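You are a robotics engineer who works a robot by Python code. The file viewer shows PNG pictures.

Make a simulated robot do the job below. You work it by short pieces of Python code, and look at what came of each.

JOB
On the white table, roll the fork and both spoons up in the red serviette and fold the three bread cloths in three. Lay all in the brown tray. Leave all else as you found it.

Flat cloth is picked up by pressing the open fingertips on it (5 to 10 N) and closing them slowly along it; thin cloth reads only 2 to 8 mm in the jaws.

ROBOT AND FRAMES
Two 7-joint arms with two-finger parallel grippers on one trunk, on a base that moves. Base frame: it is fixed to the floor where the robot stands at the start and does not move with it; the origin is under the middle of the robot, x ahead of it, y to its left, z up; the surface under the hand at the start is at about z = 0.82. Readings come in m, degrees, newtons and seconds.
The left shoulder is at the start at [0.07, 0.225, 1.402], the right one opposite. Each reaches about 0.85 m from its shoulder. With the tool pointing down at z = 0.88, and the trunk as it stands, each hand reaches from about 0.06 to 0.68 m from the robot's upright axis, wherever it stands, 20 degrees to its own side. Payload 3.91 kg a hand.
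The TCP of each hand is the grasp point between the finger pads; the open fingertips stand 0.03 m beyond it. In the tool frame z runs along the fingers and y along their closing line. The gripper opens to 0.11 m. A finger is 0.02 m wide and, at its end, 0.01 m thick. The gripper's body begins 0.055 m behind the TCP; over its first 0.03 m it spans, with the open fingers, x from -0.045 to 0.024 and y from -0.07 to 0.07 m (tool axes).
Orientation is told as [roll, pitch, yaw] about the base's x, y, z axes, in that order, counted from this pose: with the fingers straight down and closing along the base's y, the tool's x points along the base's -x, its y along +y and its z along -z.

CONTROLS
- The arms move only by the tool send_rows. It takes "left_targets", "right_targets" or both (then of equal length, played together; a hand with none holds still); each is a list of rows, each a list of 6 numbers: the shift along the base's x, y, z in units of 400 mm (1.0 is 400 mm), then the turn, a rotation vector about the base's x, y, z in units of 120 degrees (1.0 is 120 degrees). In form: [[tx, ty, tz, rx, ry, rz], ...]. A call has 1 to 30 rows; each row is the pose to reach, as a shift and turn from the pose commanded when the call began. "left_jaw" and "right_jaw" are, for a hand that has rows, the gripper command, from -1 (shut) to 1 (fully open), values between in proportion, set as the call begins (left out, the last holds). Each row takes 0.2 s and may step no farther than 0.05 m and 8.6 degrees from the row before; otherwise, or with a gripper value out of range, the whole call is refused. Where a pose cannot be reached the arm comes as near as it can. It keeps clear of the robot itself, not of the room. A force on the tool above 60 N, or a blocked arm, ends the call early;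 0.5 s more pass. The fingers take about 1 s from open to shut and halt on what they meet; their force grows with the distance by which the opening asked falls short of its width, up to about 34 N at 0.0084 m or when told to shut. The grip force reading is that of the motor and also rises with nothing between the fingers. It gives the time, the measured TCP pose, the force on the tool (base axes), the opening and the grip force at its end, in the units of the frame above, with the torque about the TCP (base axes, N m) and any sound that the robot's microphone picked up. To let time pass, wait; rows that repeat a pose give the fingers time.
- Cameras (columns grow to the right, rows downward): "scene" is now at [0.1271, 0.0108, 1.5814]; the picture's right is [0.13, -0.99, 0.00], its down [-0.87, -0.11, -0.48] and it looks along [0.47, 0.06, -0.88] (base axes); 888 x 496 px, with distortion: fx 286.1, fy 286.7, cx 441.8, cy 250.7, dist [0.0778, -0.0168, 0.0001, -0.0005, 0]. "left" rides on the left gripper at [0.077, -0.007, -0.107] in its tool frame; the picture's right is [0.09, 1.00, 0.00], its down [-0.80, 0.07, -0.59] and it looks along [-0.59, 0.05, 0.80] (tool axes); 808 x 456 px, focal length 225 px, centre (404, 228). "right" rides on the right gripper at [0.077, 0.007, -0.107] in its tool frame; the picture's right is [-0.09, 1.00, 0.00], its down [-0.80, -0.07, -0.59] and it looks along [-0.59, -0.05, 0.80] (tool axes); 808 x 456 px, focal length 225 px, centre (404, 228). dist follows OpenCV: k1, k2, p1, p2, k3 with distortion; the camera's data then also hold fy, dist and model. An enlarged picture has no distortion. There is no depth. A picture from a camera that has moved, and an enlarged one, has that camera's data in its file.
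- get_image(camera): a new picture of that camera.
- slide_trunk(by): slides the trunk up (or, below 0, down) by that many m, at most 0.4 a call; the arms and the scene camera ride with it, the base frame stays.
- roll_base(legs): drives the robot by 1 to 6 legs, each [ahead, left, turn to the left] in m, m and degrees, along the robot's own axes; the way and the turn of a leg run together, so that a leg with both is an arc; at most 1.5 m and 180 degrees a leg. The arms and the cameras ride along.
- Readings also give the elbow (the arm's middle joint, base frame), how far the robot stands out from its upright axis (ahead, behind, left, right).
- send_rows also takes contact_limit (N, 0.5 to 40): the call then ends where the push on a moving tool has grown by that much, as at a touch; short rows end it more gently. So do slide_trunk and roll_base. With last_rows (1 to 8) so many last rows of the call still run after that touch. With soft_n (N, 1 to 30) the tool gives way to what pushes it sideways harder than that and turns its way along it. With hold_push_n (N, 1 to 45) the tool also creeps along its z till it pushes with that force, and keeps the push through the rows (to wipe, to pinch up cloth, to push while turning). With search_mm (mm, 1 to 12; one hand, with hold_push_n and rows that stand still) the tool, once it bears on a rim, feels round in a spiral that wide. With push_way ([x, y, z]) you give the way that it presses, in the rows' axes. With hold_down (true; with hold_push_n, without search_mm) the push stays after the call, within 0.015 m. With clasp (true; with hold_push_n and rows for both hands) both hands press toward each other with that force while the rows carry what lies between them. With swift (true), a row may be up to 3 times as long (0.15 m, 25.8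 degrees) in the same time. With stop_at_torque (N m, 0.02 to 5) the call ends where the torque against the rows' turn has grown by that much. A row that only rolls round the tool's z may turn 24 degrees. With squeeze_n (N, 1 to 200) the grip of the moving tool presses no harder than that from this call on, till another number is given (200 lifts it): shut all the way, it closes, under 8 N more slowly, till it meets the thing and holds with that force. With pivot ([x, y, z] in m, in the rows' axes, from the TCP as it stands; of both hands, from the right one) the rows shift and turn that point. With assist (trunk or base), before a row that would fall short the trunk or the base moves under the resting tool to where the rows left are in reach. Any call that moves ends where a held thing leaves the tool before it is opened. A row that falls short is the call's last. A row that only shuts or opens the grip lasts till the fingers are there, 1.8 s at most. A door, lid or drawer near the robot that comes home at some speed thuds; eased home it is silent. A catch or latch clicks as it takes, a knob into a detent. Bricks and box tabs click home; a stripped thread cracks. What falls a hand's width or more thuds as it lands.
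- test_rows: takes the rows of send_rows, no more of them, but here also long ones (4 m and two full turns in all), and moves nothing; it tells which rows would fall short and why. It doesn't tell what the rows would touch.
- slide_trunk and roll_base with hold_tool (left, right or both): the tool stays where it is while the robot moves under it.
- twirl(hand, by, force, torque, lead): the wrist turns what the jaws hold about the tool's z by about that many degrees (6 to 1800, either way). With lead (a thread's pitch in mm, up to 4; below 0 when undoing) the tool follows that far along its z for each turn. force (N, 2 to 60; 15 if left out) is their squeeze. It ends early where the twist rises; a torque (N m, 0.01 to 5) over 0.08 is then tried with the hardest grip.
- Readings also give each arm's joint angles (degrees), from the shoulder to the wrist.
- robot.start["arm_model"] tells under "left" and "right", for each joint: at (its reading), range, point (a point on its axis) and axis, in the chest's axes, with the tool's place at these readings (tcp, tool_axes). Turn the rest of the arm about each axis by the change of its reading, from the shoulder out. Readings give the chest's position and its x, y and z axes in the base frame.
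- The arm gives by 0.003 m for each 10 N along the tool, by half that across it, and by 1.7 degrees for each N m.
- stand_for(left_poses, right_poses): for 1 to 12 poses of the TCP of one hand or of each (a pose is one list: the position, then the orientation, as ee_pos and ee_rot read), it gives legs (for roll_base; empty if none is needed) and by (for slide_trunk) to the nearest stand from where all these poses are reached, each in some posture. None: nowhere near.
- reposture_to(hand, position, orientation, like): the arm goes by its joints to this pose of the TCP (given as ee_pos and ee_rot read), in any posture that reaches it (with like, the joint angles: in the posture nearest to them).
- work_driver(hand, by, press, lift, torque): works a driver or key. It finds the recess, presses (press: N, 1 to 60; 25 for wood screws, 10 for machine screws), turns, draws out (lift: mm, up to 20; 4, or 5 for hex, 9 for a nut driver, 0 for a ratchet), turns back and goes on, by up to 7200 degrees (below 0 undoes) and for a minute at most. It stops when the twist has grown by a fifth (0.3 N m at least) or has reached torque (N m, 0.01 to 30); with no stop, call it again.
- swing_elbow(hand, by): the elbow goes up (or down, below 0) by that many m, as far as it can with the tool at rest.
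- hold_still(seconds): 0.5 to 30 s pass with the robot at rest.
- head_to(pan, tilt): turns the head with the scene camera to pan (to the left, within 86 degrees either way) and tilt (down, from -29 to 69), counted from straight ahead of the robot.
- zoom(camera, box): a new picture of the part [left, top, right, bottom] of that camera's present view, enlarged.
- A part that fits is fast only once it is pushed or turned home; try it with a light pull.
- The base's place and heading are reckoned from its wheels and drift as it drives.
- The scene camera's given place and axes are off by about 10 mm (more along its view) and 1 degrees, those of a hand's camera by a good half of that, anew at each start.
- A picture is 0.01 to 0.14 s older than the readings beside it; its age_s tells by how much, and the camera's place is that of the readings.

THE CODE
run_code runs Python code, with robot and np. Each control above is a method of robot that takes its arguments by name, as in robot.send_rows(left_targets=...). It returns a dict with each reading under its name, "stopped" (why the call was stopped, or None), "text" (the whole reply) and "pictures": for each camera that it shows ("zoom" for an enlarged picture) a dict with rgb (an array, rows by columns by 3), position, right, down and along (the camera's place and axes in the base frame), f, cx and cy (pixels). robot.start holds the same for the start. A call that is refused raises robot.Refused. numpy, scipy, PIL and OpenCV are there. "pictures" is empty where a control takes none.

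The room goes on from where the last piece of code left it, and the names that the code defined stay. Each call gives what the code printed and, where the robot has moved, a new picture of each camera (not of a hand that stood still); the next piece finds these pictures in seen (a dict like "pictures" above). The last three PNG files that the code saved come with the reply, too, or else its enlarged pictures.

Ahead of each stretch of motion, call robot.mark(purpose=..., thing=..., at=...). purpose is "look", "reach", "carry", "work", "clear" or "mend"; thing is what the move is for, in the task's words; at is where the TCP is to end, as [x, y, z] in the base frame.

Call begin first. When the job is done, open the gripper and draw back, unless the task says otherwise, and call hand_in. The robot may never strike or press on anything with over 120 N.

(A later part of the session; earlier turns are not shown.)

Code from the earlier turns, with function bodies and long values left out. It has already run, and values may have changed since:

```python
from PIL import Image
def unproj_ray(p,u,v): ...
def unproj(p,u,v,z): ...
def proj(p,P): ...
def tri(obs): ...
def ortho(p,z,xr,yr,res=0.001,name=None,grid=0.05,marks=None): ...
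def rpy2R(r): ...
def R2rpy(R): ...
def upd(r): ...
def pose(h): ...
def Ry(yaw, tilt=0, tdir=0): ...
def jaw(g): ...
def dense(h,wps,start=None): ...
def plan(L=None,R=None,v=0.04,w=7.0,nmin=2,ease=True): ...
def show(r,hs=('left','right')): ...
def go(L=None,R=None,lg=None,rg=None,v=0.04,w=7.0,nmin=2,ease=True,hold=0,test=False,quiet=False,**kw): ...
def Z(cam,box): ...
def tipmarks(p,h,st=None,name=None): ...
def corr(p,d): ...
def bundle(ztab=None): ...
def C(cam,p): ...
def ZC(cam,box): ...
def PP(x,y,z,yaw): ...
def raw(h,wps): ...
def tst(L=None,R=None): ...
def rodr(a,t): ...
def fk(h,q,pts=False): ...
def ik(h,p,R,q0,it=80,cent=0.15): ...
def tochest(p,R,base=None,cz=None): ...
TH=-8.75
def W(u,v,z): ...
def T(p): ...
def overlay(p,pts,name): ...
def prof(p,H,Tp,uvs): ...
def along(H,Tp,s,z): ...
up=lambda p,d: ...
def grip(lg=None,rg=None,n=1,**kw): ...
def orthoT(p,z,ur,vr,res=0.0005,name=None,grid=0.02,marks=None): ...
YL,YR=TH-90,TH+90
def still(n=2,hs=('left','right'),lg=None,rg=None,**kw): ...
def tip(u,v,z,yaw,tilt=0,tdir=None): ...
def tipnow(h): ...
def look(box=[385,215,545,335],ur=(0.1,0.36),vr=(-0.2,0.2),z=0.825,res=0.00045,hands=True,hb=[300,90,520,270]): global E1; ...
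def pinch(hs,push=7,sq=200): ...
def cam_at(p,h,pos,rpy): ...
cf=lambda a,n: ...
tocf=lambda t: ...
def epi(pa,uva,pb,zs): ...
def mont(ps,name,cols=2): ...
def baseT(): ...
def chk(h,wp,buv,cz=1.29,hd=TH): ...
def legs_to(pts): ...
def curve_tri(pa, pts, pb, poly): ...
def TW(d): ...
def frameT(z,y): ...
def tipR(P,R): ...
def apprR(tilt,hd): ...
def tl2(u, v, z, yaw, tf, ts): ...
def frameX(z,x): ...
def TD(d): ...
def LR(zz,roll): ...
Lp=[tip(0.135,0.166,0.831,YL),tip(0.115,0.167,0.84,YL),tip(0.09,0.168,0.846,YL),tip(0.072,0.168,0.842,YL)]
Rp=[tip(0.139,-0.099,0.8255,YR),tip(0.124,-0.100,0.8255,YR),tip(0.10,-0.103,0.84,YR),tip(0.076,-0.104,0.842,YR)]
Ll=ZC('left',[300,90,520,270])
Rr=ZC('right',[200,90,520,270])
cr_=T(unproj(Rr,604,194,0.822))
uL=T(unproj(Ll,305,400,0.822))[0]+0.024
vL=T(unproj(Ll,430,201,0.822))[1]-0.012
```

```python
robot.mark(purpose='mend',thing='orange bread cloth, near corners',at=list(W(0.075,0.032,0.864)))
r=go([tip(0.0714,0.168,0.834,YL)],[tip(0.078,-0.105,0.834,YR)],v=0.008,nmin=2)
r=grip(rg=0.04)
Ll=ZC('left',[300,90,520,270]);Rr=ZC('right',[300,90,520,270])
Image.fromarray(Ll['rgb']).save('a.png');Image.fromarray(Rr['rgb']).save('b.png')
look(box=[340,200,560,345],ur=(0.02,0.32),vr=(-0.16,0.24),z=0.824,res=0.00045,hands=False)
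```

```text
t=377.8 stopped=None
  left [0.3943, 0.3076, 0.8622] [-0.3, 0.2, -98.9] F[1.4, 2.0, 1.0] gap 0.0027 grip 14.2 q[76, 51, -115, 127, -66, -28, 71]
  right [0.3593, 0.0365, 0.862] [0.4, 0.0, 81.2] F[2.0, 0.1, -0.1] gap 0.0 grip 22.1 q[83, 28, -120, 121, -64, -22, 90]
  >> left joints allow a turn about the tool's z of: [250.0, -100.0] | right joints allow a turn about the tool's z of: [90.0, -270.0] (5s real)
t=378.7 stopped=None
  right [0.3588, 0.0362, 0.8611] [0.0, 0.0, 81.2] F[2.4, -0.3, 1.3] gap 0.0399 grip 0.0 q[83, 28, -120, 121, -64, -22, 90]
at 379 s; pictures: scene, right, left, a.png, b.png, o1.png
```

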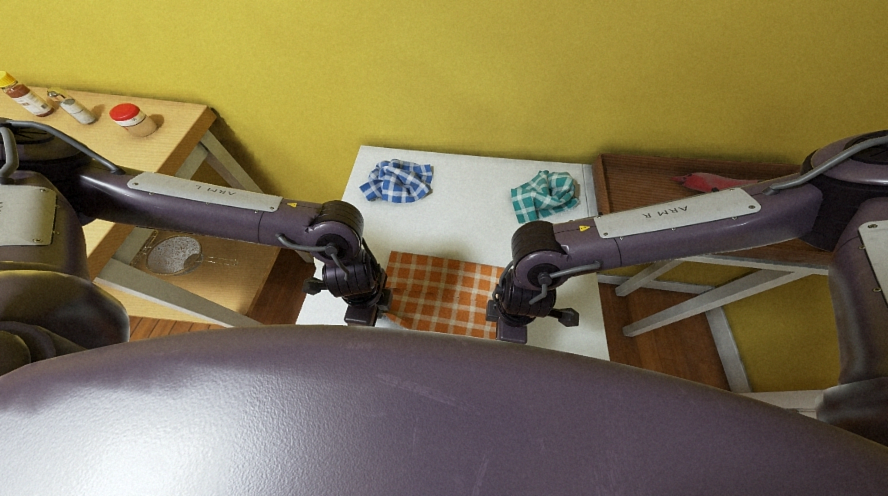

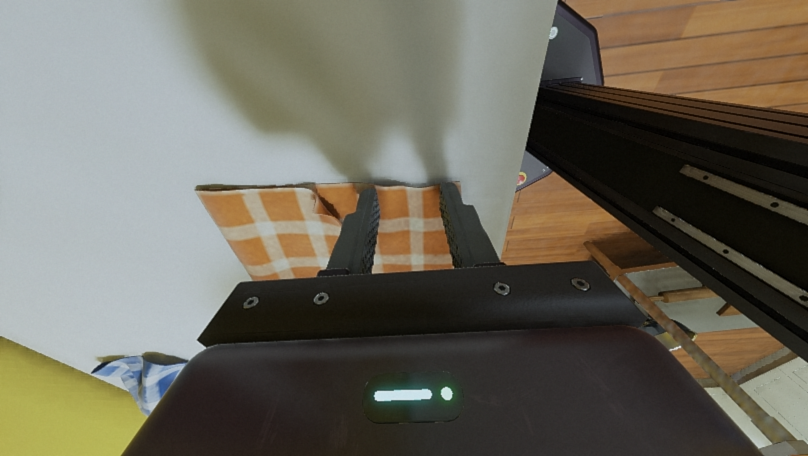

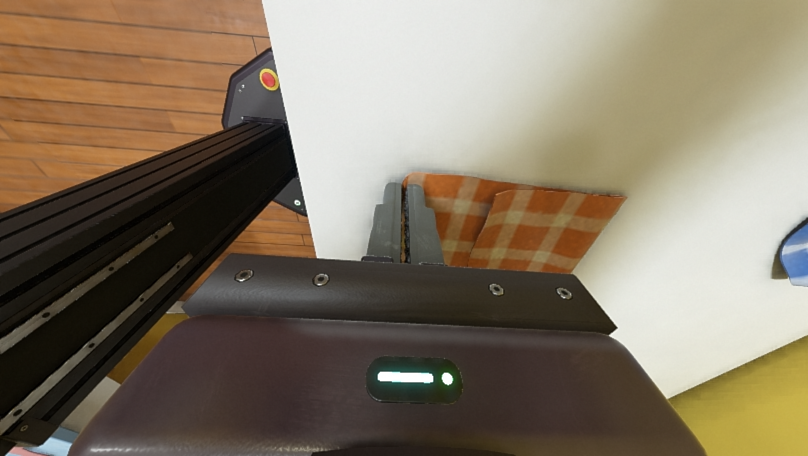

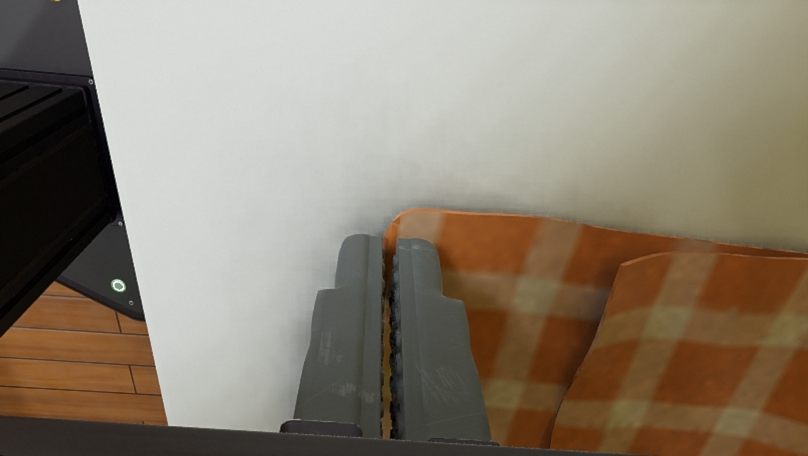

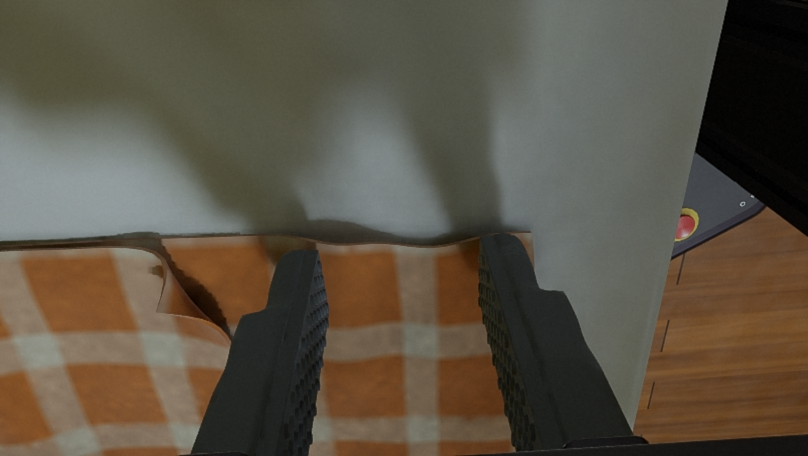

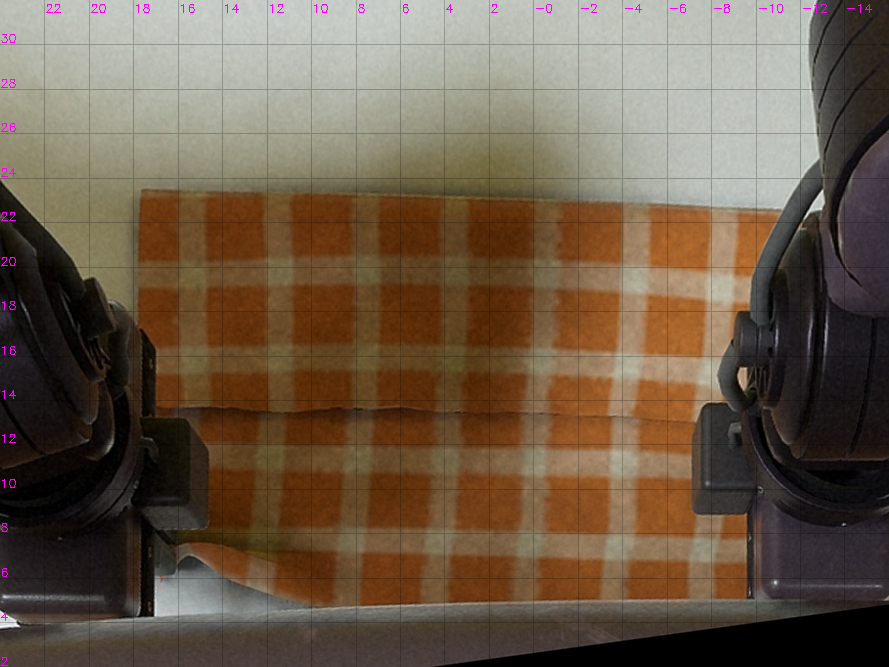

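```python
cr_=T(unproj(Rr,530,233,0.822));print(cr_)
r=go(None,[tip(cr_[0]+0.024,cr_[1]+0.012,0.829,YR),tip(cr_[0]+0.024,cr_[1]+0.012,0.8225,YR)],rg=0.036,v=0.008,nmin=3)
Image.fromarray(Z('right',[300,90,520,270])['rgb']).save('a.png')
r=pinch(('right',),push=8)
Image.fromarray(Z('right',[300,90,520,270])['rgb']).save('b.png');show(r)
print(tipnow('left'),tipnow('right'))
```

```text
[ 0.0427 -0.1103  0.822 ]
t=379.8 stopped=None
  right [0.349, 0.0445, 0.8526] [0.1, 0.1, 81.2] F[0.4, 2.7, 1.0] gap 0.0361 grip 0.2 q[81, 26, -120, 121, -64, -24, 92]
  >> right joints allow a turn about the tool's z of: [90.0, -280.0] (3s real)
t=380.7 stopped=None
  right [0.349, 0.0447, 0.8519] [0.0, 0.1, 81.2] F[1.5, 0.8, 7.7] gap 0.0361 grip 0.0 q[81, 26, -120, 121, -64, -24, 92]
t=382.1 stopped=None
  right [0.3491, 0.0452, 0.8519] [-0.1, 0.0, 81.4] F[2.2, 1.6, 7.4] gap 0.0027 grip 27.4 q[81, 26, -120, 121, -63, -25, 92]
t=382.1 stopped=None
  left [0.3942, 0.3078, 0.8621] [-0.3, 0.2, -98.9] F[1.4, 2.0, 1.2] gap 0.0027 grip 14.2 q[76, 51, -115, 127, -66, -28, 71]
  right [0.3491, 0.0452, 0.8519] [-0.1, 0.0, 81.4] F[2.2, 1.6, 7.4] gap 0.0027 grip 27.4 q[81, 26, -120, 121, -63, -25, 92]
[0.0712 0.1687 0.8321] [ 0.0668 -0.0978  0.8219]
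at 382 s; pictures: scene, right, a.png, b.png
```

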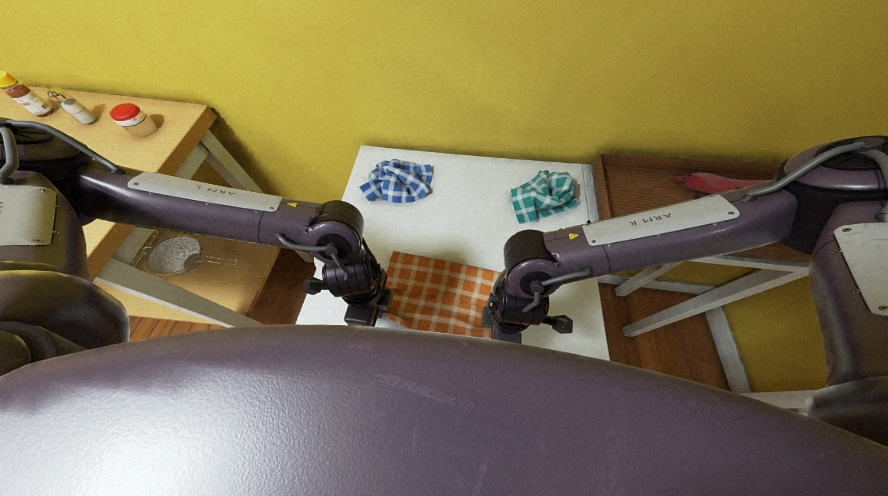

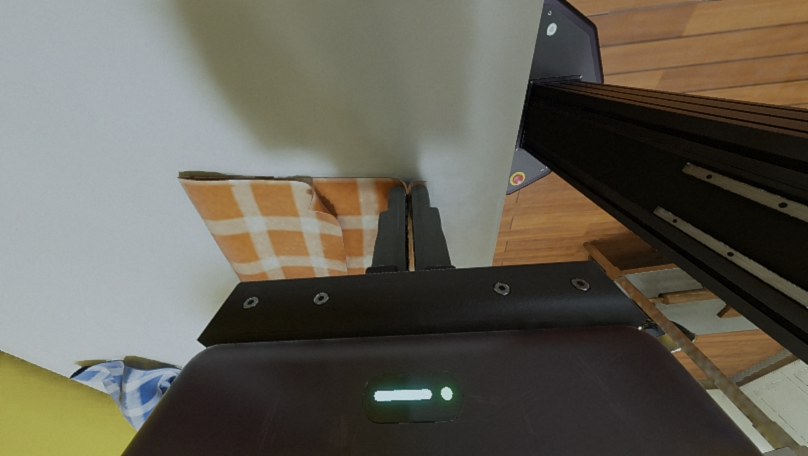

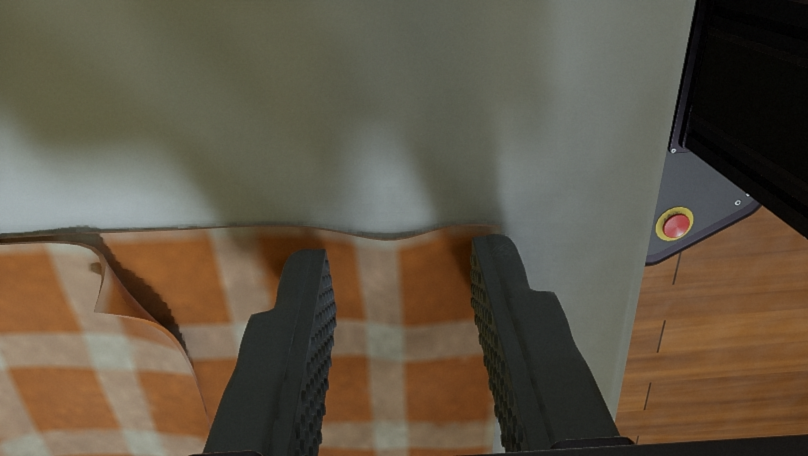

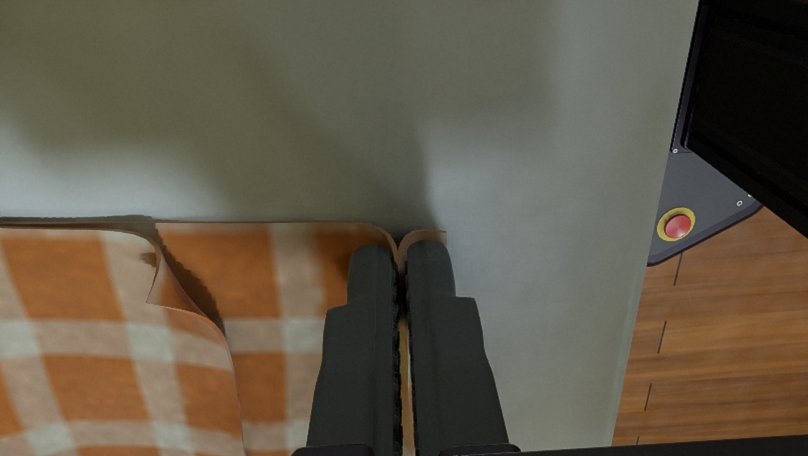

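```python
look(box=[340,200,560,345],ur=(0.02,0.32),vr=(-0.16,0.24),z=0.824,res=0.00045,hands=False)
Rr=C('right',robot.get_image(camera='right')['pictures']['right']);Ll=C('left',robot.get_image(camera='left')['pictures']['left'])
print(T(unproj(Rr,178,178,0.826)),T(unproj(Rr,314,178,0.822)),T(unproj(Ll,626,197,0.824)),T(unproj(Ll,495,193,0.83)))
```

```text
[ 0.2074 -0.1265  0.826 ] [ 0.126 -0.118  0.822] [0.2307 0.1786 0.824 ] [0.1328 0.1765 0.83  ]
at 382 s; pictures: o1.png
```

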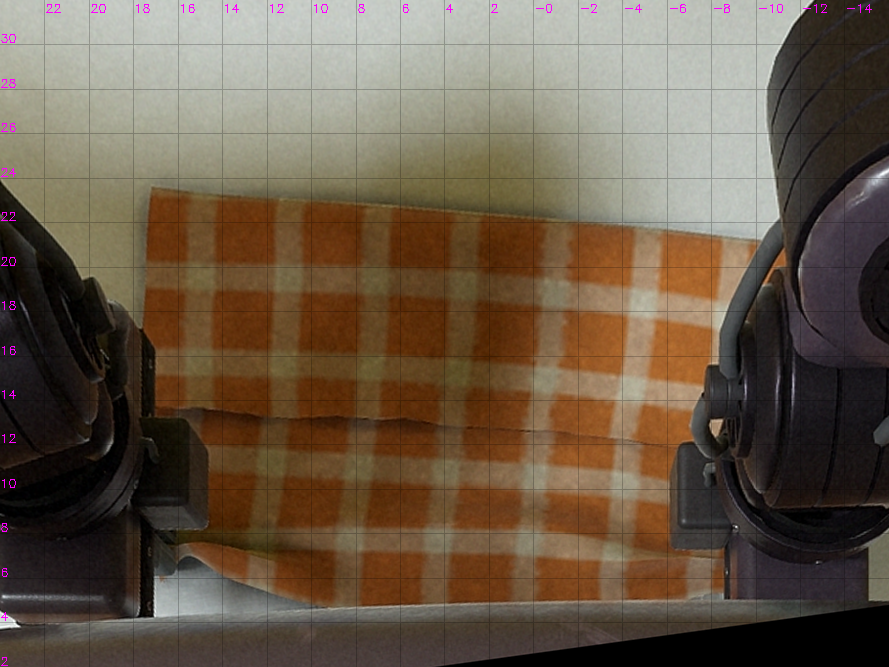

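```python
robot.mark(purpose='work',thing='orange bread cloth',at=list(W(0.2,0.03,0.858)))
tt=[-2,-8,-13,-12]
Lp=[tip(u,v,z,YL-2.5*min(k,2),t) for k,((u,v,z),t) in enumerate(zip([(0.09,0.167,0.86),(0.125,0.165,0.878),(0.162,0.163,0.868),(0.188,0.161,0.840)],tt))]
Rp=[tip(u,v,z,YR-2.5*min(k,2),t) for k,((u,v,z),t) in enumerate(zip([(0.078,-0.096,0.85),(0.105,-0.097,0.868),(0.135,-0.099,0.862),(0.156,-0.100,0.840)],tt))]
r=go(Lp,Rp,lg=0,rg=0,v=0.018,w=6)
look(box=[340,200,560,345],ur=(0.02,0.32),vr=(-0.16,0.24),z=0.826,res=0.00045)
```

```text
t=384.6 stopped=None
  left [0.5145, 0.2817, 0.8691] [-11.8, -1.0, -103.6] F[1.6, 1.8, 0.1] gap 0.0023 grip 13.4 q[86, 36, -116, 98, -68, 4, 56]
  right [0.443, 0.0277, 0.8666] [12.2, 1.2, 76.2] F[-0.3, 1.8, 1.4] gap 0.0023 grip 28.0 q[84, 25, -114, 100, -68, 2, 79]
  >> left joints allow a turn about the tool's z of: [240.0, -120.0] | right joints allow a turn about the tool's z of: [100.0, -260.0] (7s real)
at 385 s; pictures: scene, right, left, o1.png, a.png, b.png
```

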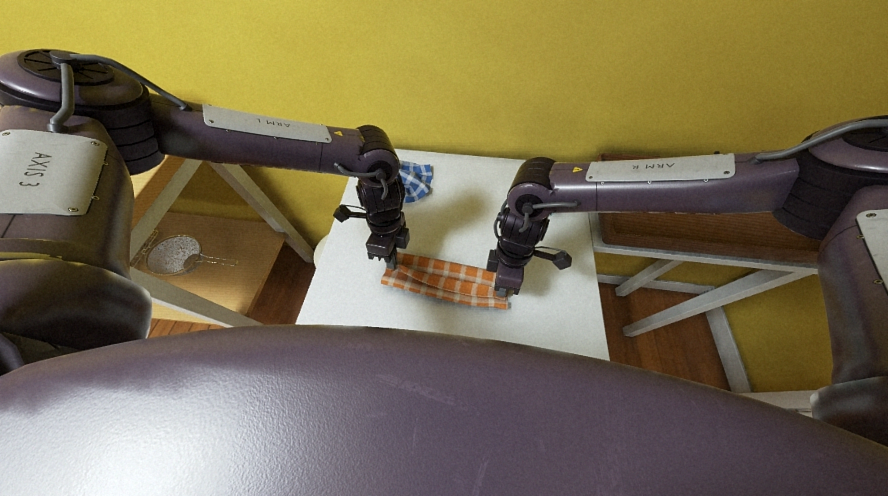

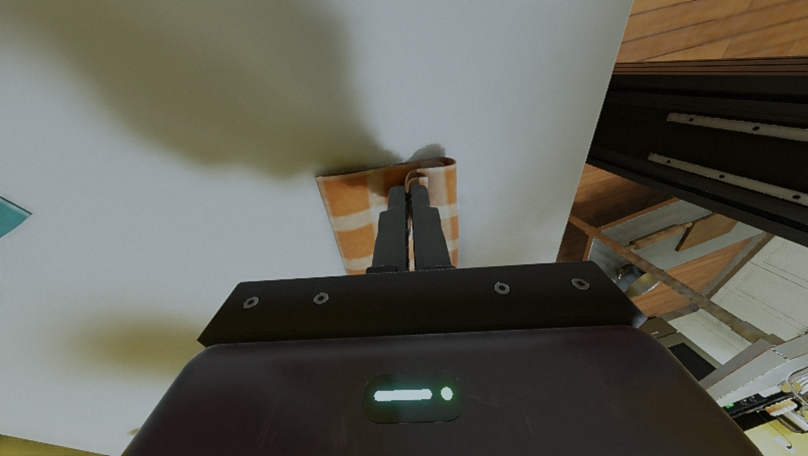

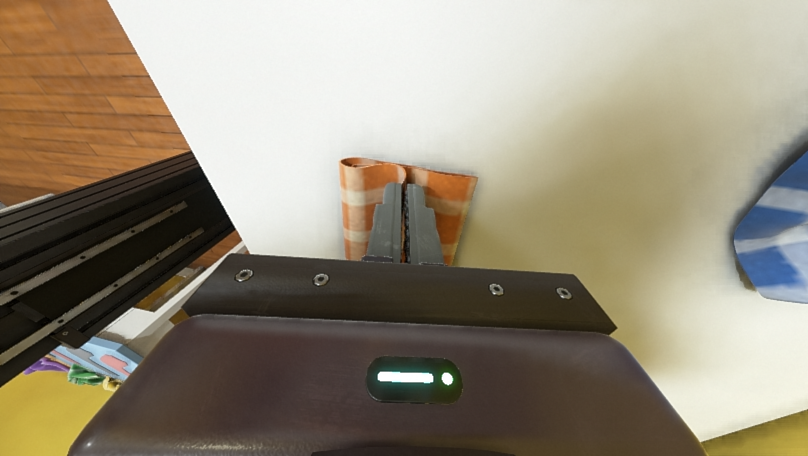

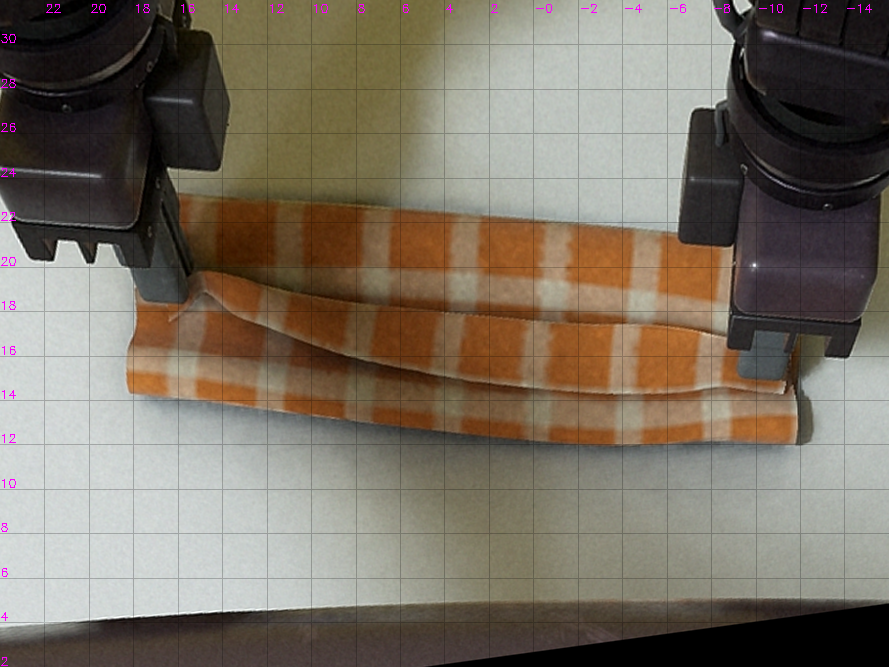

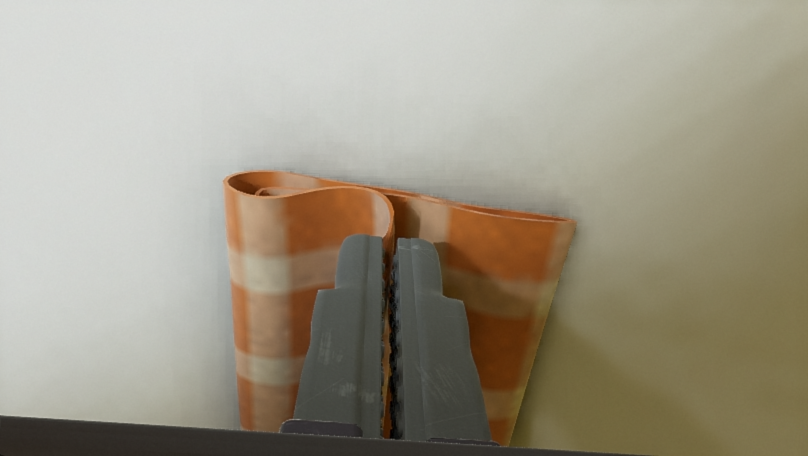

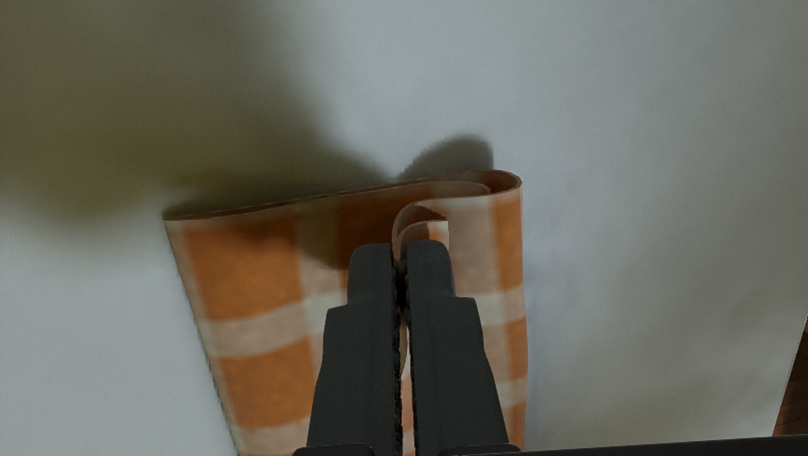

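```python
r=go([tip(0.187,0.160,0.837,YL-5,-4)],[tip(0.155,-0.099,0.837,YR-5,-4)],lg=0.042,rg=0.042,nmin=2,hold=2)
Image.fromarray(Z('left',[300,90,520,270])['rgb']).save('a.png');Image.fromarray(Z('right',[300,90,520,270])['rgb']).save('b.png')
look(box=[340,200,560,345],ur=(0.02,0.32),vr=(-0.16,0.24),z=0.826,res=0.00045,hands=False)
```

```text
t=385.7 stopped=None
  left [0.509, 0.2808, 0.8667] [-4.1, -0.6, -103.7] F[2.4, 1.8, 0.3] gap 0.0426 grip 0.0 q[86, 40, -117, 105, -64, -7, 59]
  right [0.4388, 0.0308, 0.8668] [3.9, 0.2, 76.1] F[1.6, 2.0, 0.8] gap 0.0426 grip 0.0 q[84, 27, -115, 107, -65, -9, 84]
  >> left joints allow a turn about the tool's z of: [240.0, -120.0] | right joints allow a turn about the tool's z of: [90.0, -270.0] (3s real)
at 386 s; pictures: scene, right, left, a.png, b.png, o1.png
```

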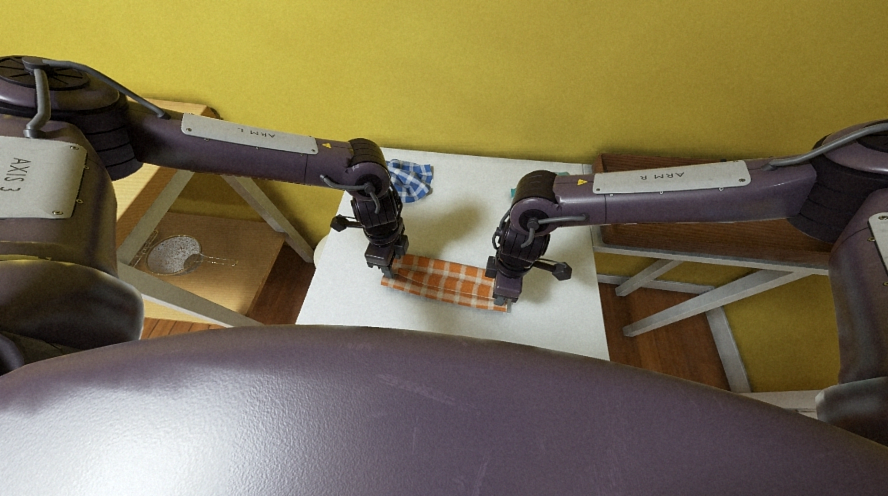

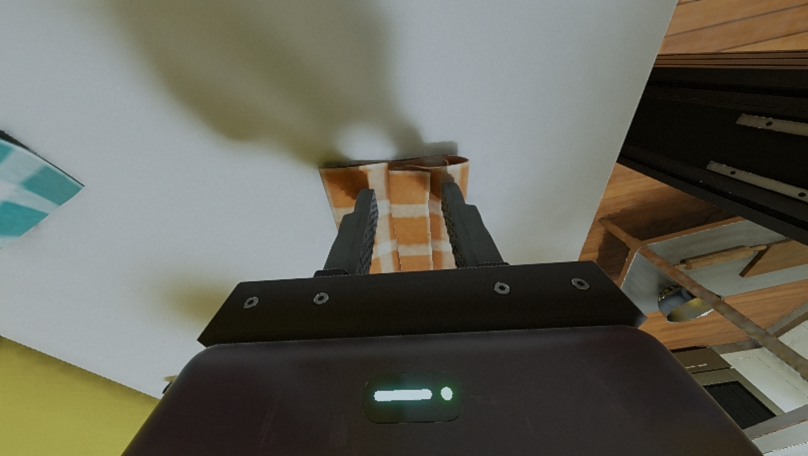

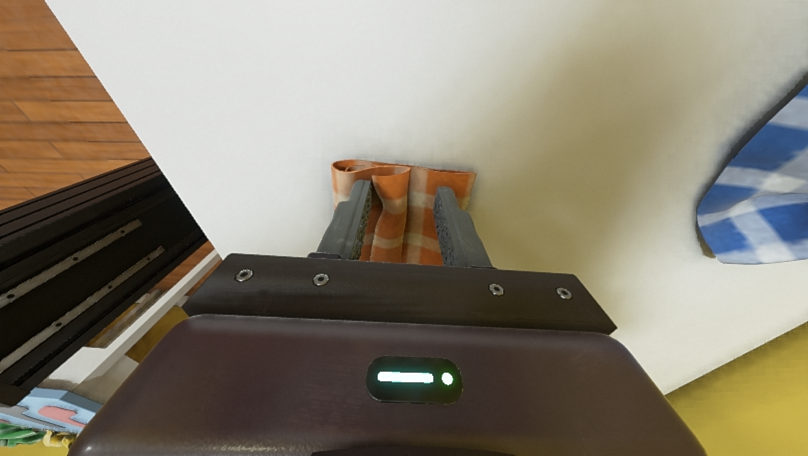

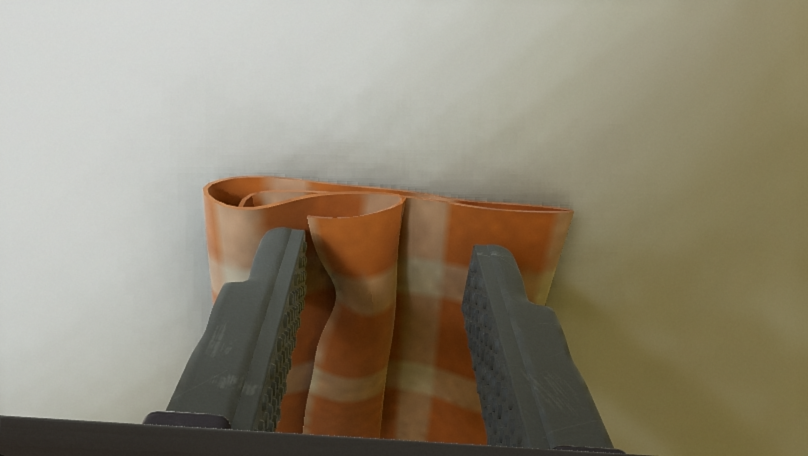

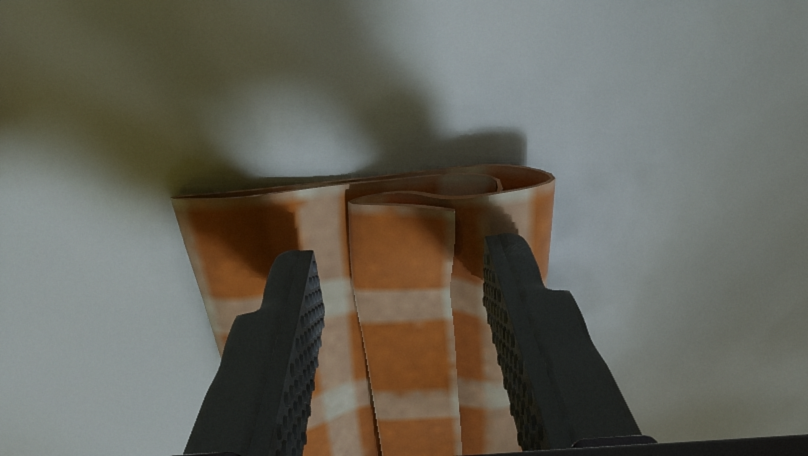

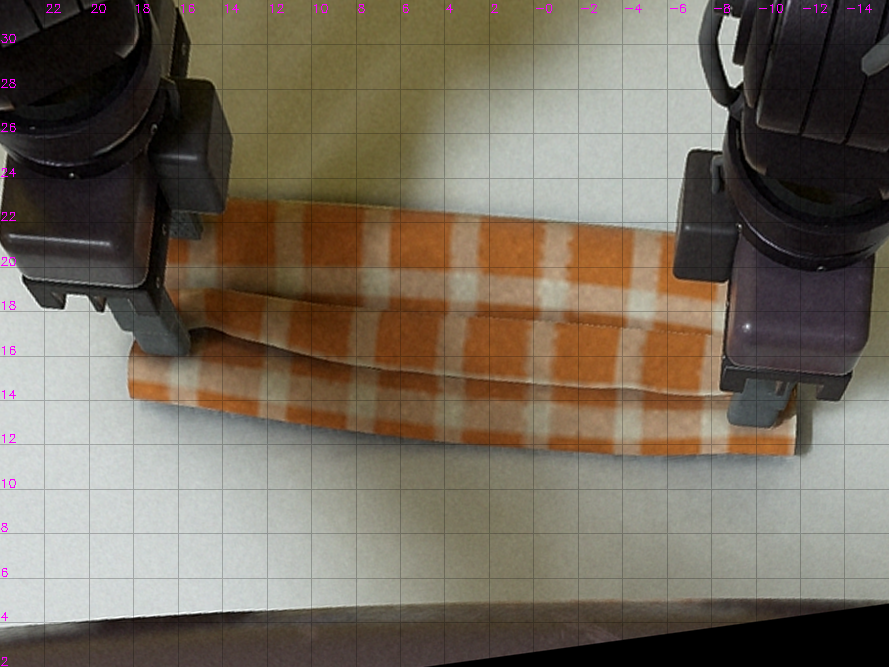

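```python
sd=np.array([0.996,-0.085])
def sw(u,v,d,z,yaw,t=0): return tip(u+sd[0]*d,v+sd[1]*d,z,yaw,t)
Lp=[sw(0.187,0.161,0.002,0.8295,YL-5),sw(0.187,0.161,0.03,0.8282,YL-5),sw(0.187,0.161,0.058,0.8282,YL-5)]
Rp=[sw(0.154,-0.102,0.001,0.8285,YR-5),sw(0.154,-0.102,0.034,0.8278,YR-5),sw(0.154,-0.102,0.068,0.8278,YR-5)]
r=go(Lp,Rp,v=0.009)
Image.fromarray(Z('left',[260,90,520,270])['rgb']).save('a.png');Image.fromarray(Z('right',[300,90,560,270])['rgb']).save('b.png')
look(box=[340,200,560,345],ur=(0.02,0.32),vr=(-0.16,0.24),z=0.826,res=0.00045,hands=False)
```

```text
t=388.2 stopped=None
  left [0.5641, 0.2691, 0.8585] [-0.2, 0.3, -103.7] F[1.6, 2.1, -0.3] gap 0.0426 grip 0.1 q[86, 35, -117, 95, -61, -6, 54]
  right [0.5002, 0.0122, 0.858] [0.1, 0.2, 76.1] F[-1.0, 1.1, 0.6] gap 0.0426 grip 0.1 q[85, 25, -116, 96, -62, -8, 76]
  >> left joints allow a turn about the tool's z of: [240.0, -130.0] | right joints allow a turn about the tool's z of: [100.0, -260.0] (6s real)
at 388 s; pictures: scene, right, left, a.png, b.png, o1.png
```

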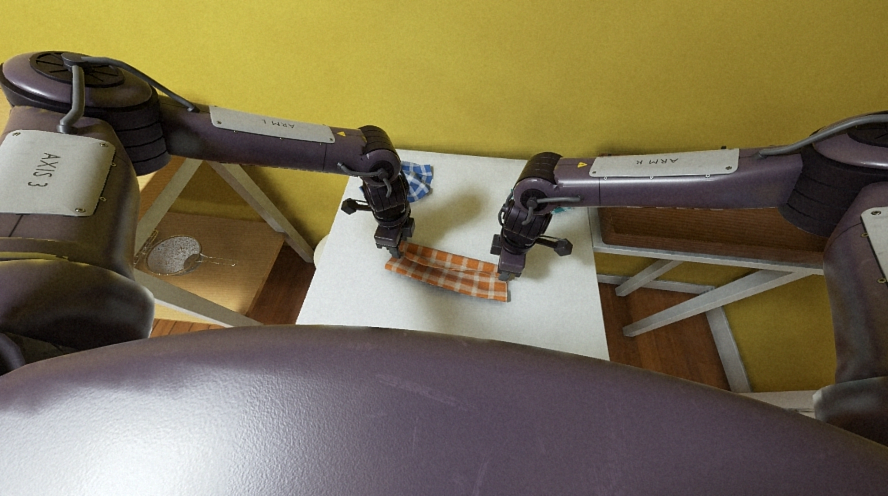

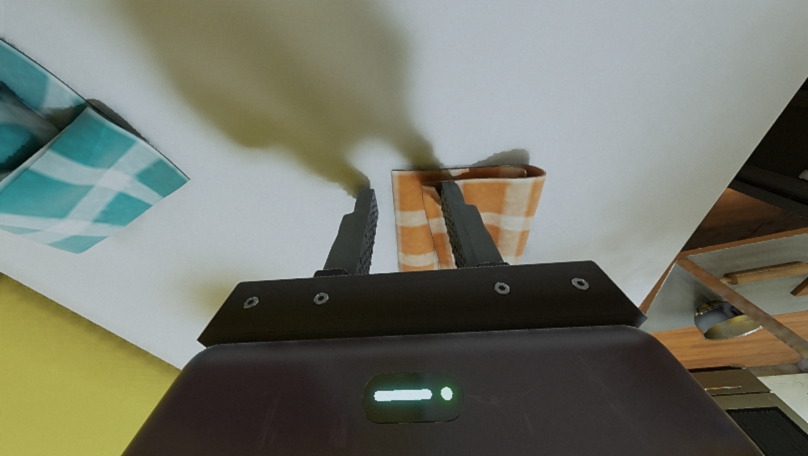

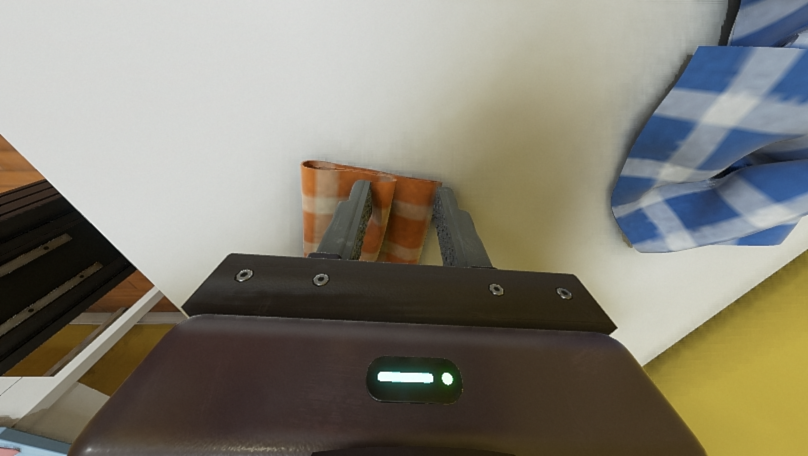

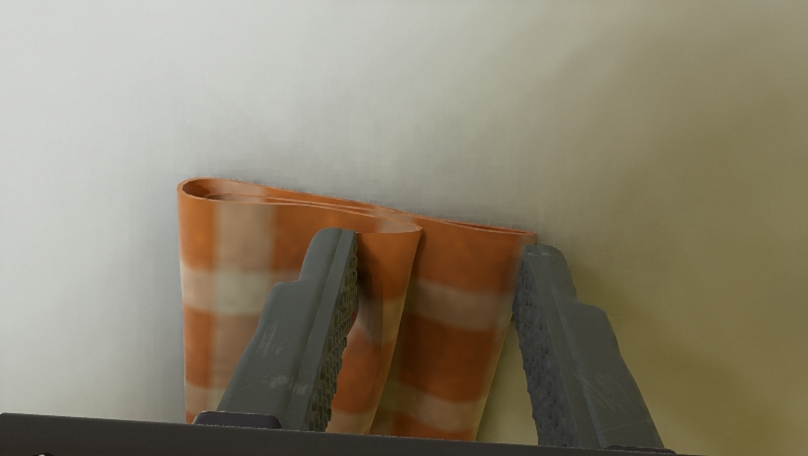

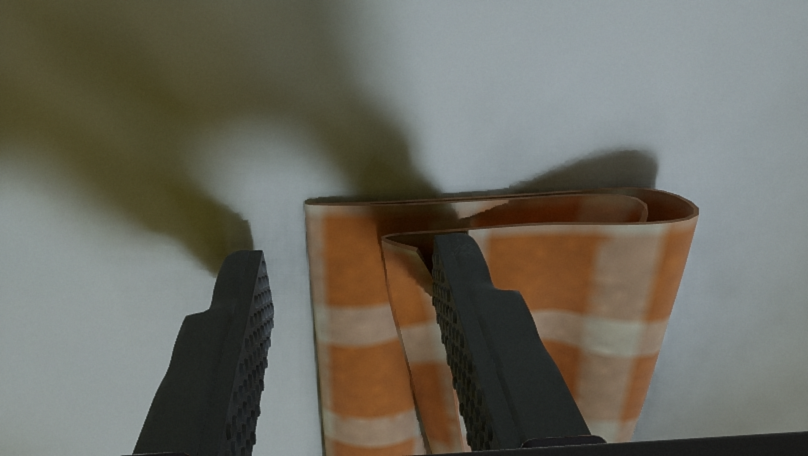

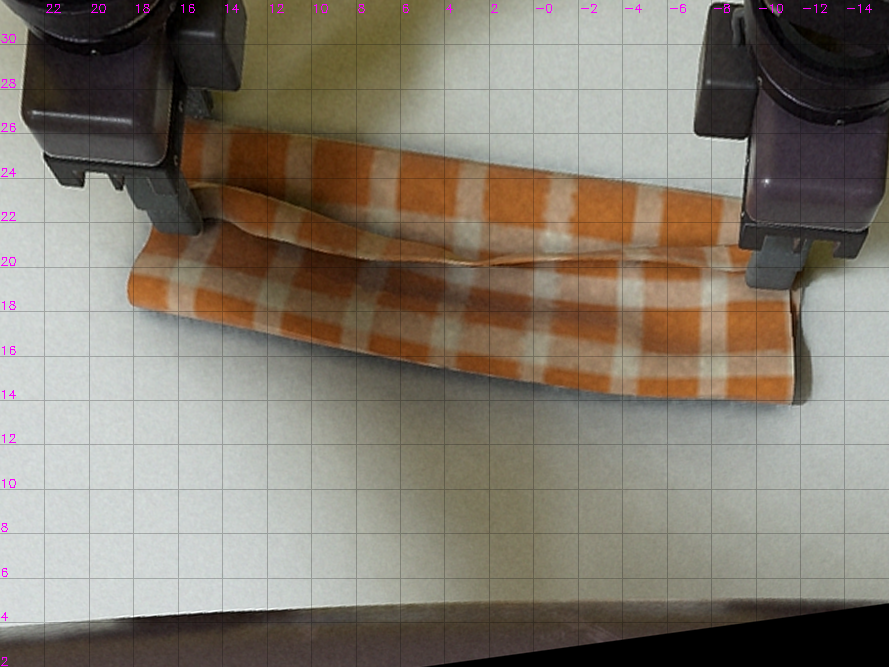

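```python
Lp=[sw(0.187,0.161,0.064,0.833,YL-6),sw(0.187,0.161,0.080,0.837,YL-7),sw(0.187,0.159,0.096,0.836,YL-8)]
Rp=[sw(0.154,-0.102,0.074,0.832,YR-5),sw(0.154,-0.102,0.088,0.835,YR-5),sw(0.154,-0.102,0.104,0.834,YR-5)]
r=go(Lp,Rp,v=0.009)
Image.fromarray(Z('left',[260,90,520,270])['rgb']).save('a.png');Image.fromarray(Z('right',[300,90,560,270])['rgb']).save('b.png')
look(box=[340,200,560,345],ur=(0.06,0.36),vr=(-0.16,0.24),z=0.826,res=0.00045,hands=False)
```

```text
t=389.9 stopped=None
  left [0.6004, 0.2583, 0.8655] [0.2, -0.3, -106.5] F[-0.4, 2.1, 0.8] gap 0.0426 grip 0.1 q[87, 32, -116, 88, -62, -2, 48]
  right [0.5354, 0.003, 0.8641] [-0.1, -0.2, 76.5] F[0.3, 0.8, 1.4] gap 0.0426 grip 0.1 q[86, 24, -115, 90, -63, -4, 71]
  >> left joints allow a turn about the tool's z of: [230.0, -130.0] | right joints allow a turn about the tool's z of: [110.0, -260.0] (4s real)
at 390 s; pictures: scene, right, left, a.png, b.png, o1.png
```

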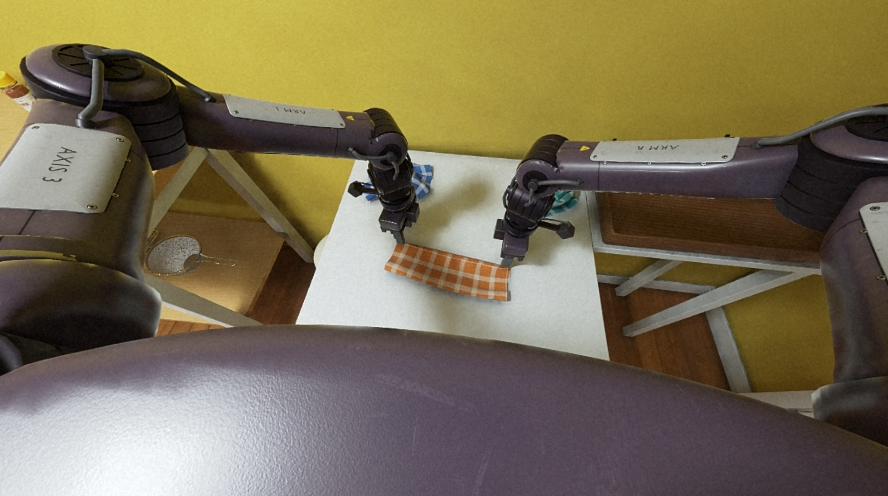

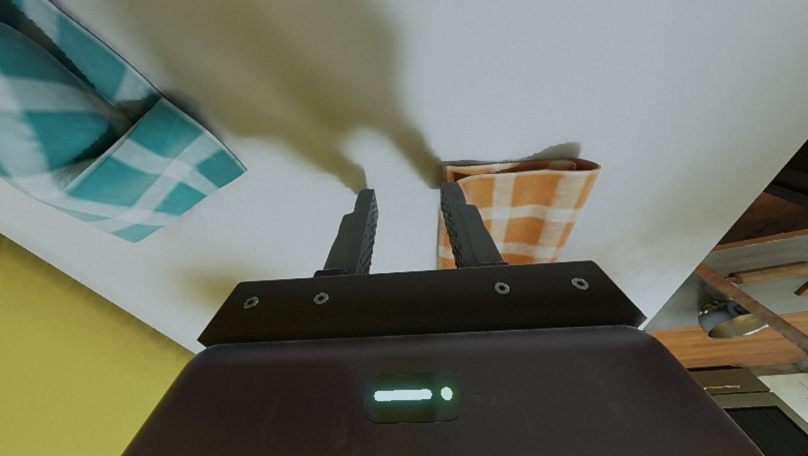

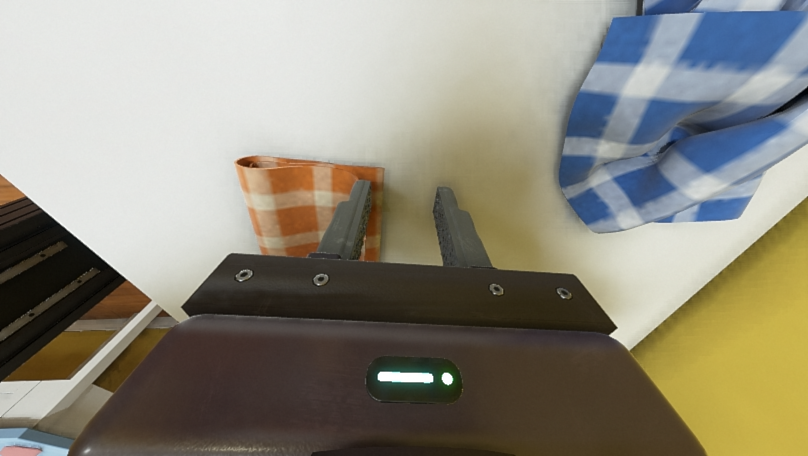

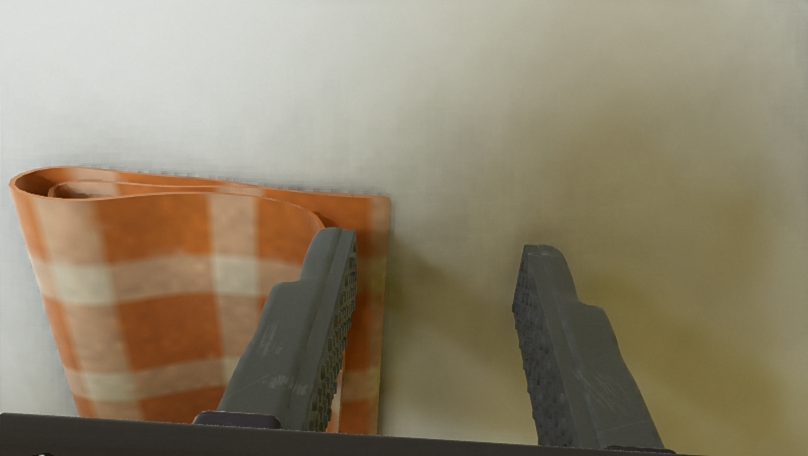

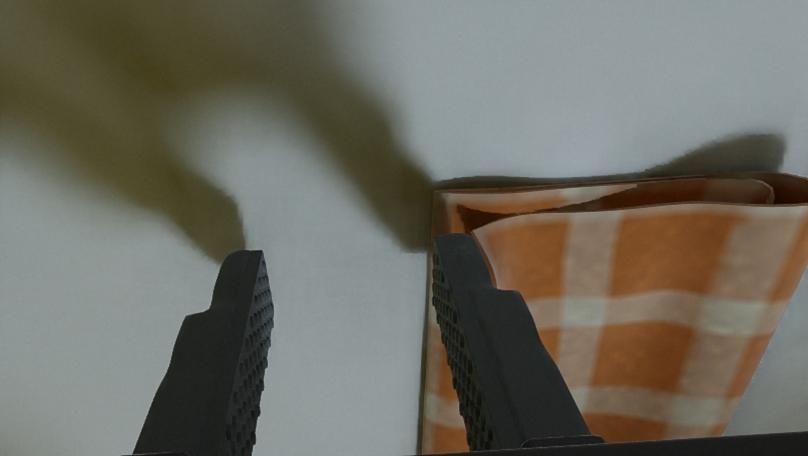

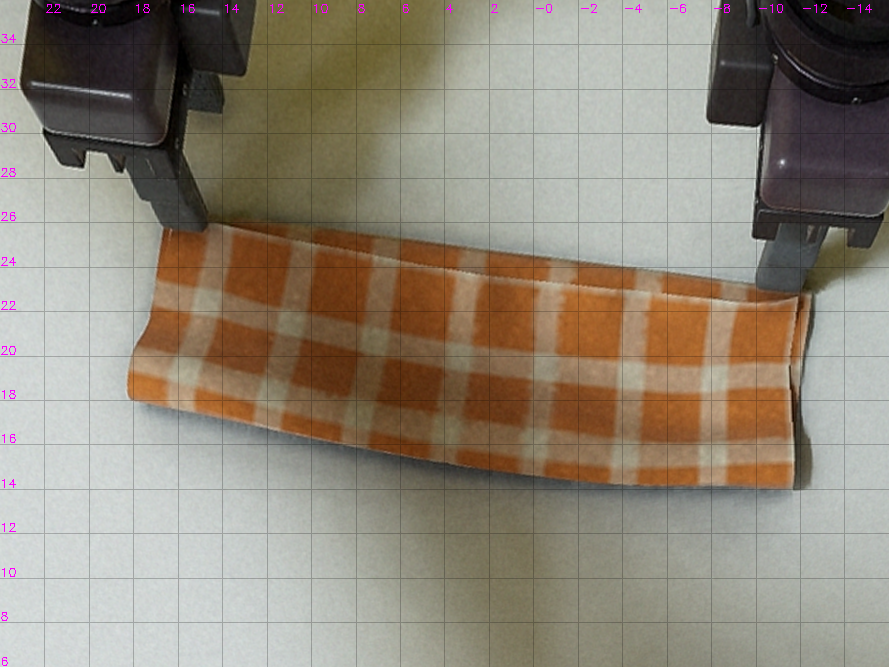

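```python
robot.mark(purpose='reach',thing='folded orange bread cloth',at=list(W(0.2,0.028,0.857)))
Lp=[tip(0.283,0.153,0.853,YL-2),tip(0.25,0.149,0.868,YL+42),tip(0.22,0.146,0.858,TH-11),tip(0.218,0.146,0.842,TH-9)]
Rp=[tip(0.258,-0.108,0.853,YR-10),tip(0.222,-0.099,0.868,YR-52),tip(0.189,-0.091,0.858,TH-1),tip(0.187,-0.090,0.842,TH-3)]
t_=tst(Lp,Rp)
if 'every row' in t_['text']:
    r=go(Lp,Rp,v=0.02,w=7.8)
    Ll=ZC('left',[280,60,540,270]);Rr=ZC('right',[280,60,540,270])
    Image.fromarray(Ll['rgb']).save('a.png');Image.fromarray(Rr['rgb']).save('b.png')
    ims=[orthoT(Ll,0.827,(0.13,0.28),(0.08,0.22),res=0.0003,grid=0.01),orthoT(Rr,0.827,(0.13,0.28),(-0.16,-0.02),res=0.0003,grid=0.01)]
    Image.fromarray(np.hstack(ims)).save('o1.png')
```

```text
every row is in reach
t=393.1 stopped=None
  left [0.5357, 0.2633, 0.8726] [0.0, 0.4, -17.8] F[2.1, 2.3, 1.3] gap 0.0426 grip 0.1 q[78, 39, -104, 101, -71, -13, 141]
  right [0.4702, 0.0346, 0.8714] [0.0, 0.1, -11.7] F[1.6, 1.0, 0.9] gap 0.0426 grip 0.1 q[76, 28, -103, 102, -73, -16, 166]
  >> left joints allow a turn about the tool's z of: [330.0, -30.0] | right joints allow a turn about the tool's z of: [10.0, -360.0] (3s real)
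at 393 s; pictures: scene, right, left, a.png, b.png, o1.png
```

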